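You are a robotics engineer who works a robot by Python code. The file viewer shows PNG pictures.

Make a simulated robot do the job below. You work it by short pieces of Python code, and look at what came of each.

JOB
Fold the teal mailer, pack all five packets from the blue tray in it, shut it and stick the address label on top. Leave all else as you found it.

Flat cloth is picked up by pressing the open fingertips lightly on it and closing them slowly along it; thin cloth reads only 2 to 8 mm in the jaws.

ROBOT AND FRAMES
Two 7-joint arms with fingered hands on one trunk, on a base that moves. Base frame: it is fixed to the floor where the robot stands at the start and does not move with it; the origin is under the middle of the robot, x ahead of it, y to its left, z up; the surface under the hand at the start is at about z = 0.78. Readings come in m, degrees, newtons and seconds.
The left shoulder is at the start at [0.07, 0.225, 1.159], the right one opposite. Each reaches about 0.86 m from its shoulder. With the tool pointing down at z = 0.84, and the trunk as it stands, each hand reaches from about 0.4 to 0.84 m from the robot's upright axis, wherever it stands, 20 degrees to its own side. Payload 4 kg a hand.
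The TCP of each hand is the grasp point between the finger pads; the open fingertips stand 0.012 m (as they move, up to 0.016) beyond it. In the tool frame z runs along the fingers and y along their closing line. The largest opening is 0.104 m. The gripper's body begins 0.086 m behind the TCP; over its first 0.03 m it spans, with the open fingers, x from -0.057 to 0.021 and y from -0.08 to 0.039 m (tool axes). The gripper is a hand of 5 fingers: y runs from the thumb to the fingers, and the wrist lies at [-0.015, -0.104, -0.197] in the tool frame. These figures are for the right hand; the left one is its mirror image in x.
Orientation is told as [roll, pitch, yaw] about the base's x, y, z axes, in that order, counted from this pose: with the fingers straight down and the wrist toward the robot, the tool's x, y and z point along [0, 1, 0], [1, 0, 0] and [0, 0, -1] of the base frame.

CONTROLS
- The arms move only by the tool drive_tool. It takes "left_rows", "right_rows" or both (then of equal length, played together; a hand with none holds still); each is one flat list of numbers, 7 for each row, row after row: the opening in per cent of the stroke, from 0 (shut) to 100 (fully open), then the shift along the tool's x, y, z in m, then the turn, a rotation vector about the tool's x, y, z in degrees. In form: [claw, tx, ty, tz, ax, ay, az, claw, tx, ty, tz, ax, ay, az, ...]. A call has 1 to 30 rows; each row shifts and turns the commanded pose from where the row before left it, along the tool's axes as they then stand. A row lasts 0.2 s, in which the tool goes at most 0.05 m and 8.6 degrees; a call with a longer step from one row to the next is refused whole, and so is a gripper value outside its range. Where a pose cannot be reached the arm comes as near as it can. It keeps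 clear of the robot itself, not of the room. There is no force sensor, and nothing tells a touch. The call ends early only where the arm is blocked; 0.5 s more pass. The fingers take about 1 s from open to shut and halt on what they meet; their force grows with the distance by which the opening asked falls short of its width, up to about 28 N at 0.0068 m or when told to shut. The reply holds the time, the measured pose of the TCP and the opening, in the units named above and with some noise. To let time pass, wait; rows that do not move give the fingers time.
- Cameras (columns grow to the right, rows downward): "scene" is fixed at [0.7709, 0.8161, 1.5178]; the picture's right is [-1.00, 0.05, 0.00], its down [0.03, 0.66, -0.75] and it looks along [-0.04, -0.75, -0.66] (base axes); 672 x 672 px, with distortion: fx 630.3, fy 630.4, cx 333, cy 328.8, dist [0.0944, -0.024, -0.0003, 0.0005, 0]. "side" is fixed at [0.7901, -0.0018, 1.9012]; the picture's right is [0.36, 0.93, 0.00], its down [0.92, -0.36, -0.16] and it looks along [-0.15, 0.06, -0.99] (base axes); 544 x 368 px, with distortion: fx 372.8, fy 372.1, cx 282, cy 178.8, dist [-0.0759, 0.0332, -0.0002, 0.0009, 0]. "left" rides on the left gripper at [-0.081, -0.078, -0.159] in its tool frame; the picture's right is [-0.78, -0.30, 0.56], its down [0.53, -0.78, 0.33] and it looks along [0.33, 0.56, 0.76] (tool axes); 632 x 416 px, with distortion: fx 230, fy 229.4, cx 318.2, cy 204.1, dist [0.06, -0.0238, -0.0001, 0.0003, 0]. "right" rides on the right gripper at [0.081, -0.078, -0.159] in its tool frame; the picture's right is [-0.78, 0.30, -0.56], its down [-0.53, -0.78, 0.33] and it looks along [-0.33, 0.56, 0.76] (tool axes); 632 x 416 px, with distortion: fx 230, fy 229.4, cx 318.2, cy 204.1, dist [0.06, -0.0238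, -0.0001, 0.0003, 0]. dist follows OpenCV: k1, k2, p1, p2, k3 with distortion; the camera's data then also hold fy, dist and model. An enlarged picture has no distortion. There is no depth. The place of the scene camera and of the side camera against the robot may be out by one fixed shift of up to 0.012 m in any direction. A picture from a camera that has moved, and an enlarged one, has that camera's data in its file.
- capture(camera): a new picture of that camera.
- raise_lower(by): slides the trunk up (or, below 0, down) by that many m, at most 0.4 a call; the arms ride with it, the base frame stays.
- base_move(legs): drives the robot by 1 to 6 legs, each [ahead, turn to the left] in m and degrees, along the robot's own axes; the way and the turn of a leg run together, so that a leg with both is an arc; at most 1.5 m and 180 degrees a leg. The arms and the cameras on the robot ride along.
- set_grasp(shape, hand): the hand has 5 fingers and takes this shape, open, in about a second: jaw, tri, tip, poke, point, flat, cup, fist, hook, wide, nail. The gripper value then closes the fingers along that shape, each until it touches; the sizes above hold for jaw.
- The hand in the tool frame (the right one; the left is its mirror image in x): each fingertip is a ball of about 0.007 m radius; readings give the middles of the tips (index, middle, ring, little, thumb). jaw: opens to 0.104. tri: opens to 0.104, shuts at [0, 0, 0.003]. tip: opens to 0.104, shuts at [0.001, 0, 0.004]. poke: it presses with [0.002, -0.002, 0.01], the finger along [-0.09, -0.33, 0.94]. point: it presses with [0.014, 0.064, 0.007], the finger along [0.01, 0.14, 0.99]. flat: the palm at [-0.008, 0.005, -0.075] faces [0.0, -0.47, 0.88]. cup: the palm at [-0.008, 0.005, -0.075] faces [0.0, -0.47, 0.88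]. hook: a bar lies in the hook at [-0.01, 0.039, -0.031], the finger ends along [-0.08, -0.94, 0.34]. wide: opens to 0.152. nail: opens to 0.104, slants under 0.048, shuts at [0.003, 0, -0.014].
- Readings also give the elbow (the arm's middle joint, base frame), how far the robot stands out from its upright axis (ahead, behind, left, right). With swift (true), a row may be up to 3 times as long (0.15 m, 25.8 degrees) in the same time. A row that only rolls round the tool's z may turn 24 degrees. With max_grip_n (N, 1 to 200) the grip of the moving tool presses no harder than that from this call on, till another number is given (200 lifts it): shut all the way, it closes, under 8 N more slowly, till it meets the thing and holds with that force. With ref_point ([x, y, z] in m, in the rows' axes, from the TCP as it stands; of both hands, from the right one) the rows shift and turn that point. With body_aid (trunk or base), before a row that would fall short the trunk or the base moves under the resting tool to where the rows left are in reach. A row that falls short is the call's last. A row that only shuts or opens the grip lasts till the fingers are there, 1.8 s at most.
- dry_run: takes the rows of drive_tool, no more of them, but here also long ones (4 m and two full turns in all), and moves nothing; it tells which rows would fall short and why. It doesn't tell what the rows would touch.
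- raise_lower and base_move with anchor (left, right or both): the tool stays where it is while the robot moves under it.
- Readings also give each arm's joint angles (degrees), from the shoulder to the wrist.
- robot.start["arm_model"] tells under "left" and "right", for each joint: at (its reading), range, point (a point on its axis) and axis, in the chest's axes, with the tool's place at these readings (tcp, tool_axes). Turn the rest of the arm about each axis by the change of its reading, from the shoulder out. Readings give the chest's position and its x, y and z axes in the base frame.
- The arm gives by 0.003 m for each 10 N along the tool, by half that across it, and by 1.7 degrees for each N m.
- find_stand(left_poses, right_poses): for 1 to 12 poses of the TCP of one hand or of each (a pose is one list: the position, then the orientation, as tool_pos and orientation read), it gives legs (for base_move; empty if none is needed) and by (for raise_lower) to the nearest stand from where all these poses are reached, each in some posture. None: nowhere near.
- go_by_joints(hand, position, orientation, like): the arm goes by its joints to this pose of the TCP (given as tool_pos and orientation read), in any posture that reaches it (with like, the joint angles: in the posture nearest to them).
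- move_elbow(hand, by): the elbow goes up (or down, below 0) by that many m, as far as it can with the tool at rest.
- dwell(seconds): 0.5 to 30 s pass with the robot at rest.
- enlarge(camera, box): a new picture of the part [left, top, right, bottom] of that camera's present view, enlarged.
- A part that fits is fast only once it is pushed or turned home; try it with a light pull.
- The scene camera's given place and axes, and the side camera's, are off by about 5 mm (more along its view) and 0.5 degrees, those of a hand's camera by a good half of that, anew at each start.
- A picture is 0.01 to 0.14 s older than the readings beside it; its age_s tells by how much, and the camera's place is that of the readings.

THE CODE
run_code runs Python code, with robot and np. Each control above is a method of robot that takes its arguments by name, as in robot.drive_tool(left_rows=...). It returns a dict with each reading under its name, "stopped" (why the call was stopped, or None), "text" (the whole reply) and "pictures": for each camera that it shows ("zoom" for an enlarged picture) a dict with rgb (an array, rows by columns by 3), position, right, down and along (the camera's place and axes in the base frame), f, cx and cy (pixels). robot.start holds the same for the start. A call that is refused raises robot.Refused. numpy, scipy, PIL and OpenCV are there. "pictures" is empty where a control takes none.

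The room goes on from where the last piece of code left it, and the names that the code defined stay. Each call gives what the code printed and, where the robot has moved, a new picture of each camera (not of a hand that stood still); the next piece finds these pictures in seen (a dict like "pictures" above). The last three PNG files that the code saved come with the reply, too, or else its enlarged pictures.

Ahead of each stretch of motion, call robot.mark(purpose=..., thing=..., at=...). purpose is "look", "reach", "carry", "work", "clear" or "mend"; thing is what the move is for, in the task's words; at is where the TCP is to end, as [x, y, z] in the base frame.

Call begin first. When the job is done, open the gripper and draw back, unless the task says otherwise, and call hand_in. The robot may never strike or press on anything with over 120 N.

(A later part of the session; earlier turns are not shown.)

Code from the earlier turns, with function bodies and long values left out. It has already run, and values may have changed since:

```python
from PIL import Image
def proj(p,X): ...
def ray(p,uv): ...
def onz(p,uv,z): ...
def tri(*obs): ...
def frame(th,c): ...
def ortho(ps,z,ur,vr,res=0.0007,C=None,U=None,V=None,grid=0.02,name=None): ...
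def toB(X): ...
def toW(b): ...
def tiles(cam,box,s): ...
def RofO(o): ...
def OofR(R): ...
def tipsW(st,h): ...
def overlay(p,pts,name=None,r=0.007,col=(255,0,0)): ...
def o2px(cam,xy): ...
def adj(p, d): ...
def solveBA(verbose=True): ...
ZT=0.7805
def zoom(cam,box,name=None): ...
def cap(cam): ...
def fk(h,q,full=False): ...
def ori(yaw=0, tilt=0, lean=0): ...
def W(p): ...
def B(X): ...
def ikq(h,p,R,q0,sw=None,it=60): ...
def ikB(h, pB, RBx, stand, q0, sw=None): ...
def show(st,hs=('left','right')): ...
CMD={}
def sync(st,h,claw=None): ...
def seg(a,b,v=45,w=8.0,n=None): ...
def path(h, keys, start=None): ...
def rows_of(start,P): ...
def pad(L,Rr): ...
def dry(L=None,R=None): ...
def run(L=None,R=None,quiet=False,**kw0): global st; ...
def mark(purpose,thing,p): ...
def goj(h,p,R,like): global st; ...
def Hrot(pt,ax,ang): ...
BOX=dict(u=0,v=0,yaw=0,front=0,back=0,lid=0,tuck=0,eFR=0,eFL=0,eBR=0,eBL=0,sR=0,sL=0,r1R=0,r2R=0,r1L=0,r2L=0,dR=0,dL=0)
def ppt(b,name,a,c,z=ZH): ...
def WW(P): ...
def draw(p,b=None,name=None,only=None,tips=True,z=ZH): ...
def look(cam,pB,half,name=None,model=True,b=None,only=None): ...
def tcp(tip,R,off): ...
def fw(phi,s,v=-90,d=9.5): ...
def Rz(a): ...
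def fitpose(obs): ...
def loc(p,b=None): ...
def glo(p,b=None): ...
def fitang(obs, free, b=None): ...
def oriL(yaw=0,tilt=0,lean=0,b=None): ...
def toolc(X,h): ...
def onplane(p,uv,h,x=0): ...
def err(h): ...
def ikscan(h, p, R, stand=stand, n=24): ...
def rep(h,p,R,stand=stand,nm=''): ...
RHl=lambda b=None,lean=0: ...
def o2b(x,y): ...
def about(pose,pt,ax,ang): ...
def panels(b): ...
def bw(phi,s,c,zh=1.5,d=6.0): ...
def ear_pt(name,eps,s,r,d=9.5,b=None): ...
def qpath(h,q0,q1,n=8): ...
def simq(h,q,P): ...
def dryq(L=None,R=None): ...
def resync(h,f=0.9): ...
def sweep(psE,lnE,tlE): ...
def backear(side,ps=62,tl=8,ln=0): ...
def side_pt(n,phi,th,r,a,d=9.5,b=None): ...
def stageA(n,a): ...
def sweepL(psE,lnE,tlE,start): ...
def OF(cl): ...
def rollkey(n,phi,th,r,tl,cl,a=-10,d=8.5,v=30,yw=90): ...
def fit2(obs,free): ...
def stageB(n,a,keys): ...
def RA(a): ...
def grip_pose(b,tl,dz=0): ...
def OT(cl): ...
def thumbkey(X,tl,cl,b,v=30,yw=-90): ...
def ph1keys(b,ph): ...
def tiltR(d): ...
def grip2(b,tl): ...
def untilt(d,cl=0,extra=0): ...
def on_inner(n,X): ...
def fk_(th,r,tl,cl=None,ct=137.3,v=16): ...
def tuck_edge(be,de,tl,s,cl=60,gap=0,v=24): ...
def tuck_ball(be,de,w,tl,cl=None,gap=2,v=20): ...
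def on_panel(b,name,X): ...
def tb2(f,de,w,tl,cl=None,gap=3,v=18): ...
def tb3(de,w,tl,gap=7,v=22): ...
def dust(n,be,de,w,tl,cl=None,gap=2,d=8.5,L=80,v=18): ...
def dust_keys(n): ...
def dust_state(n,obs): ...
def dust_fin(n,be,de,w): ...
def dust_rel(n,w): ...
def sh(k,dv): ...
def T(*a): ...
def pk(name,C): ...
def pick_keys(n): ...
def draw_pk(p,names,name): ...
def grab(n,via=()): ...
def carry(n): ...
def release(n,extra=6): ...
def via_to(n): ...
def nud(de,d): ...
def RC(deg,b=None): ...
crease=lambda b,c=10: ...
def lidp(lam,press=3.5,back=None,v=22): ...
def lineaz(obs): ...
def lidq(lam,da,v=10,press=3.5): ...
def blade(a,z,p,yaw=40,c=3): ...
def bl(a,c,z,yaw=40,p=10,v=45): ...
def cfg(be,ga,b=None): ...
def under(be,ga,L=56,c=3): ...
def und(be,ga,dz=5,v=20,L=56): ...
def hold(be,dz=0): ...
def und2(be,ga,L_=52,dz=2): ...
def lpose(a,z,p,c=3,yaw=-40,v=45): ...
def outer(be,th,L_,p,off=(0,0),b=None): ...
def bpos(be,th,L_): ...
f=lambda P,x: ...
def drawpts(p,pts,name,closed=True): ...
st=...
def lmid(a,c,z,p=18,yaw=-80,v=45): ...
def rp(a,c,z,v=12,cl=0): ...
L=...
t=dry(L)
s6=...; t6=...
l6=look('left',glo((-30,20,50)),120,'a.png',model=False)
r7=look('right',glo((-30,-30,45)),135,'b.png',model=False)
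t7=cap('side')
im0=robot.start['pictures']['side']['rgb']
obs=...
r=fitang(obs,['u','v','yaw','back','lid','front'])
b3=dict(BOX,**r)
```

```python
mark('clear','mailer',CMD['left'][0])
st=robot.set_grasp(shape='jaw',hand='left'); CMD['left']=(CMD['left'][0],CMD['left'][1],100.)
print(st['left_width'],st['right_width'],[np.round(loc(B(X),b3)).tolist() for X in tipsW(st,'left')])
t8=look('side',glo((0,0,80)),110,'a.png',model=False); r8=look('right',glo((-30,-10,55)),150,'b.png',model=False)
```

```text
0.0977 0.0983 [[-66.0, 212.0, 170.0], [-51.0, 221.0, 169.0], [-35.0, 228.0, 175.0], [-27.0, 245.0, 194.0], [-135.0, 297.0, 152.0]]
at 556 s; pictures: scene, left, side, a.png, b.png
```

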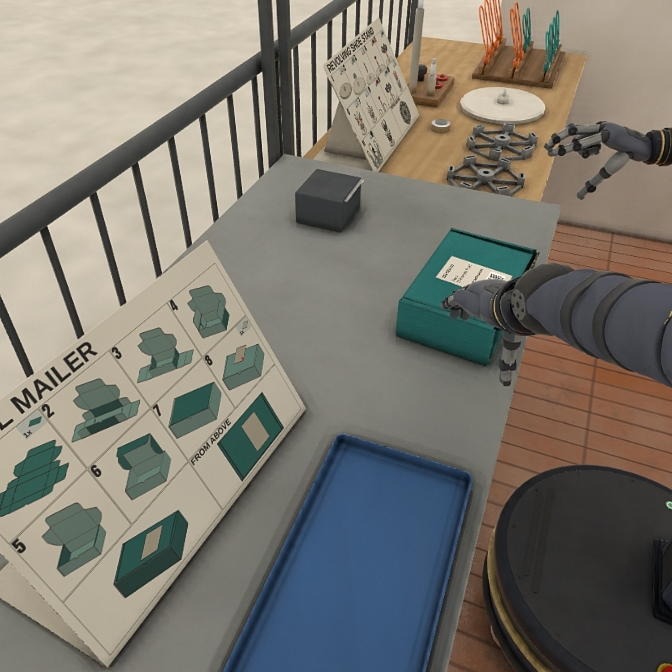

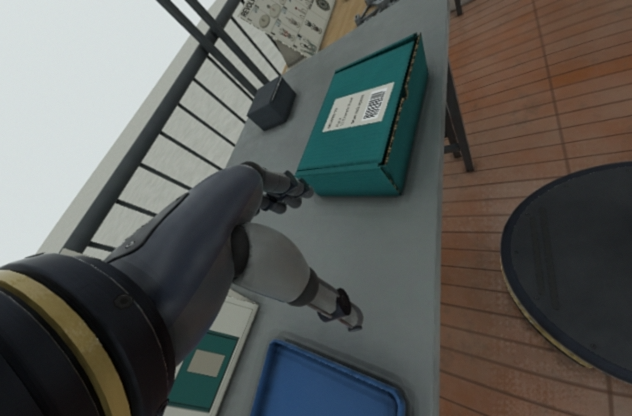

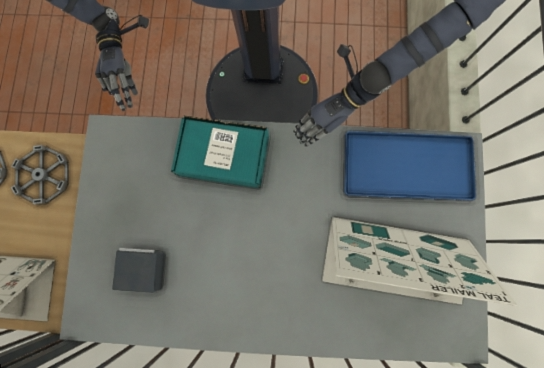

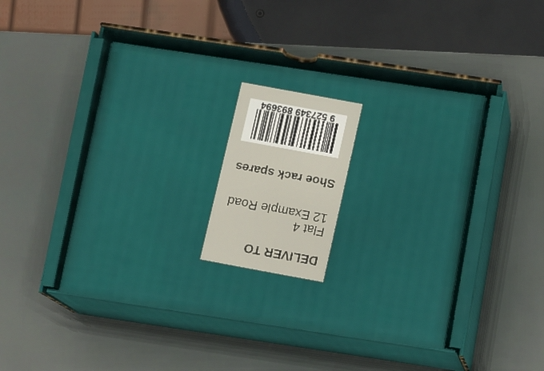

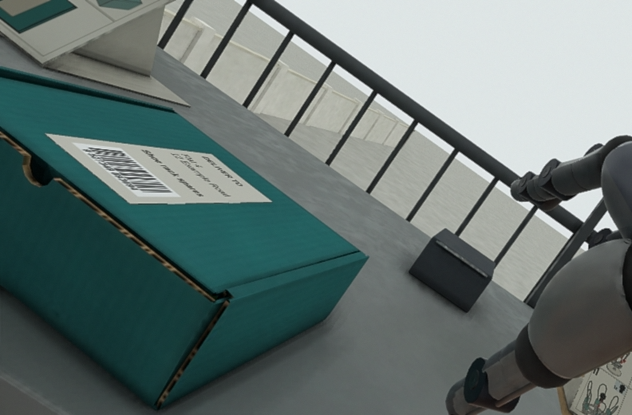

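Request:
hand_in()

```text
Handed in.
```

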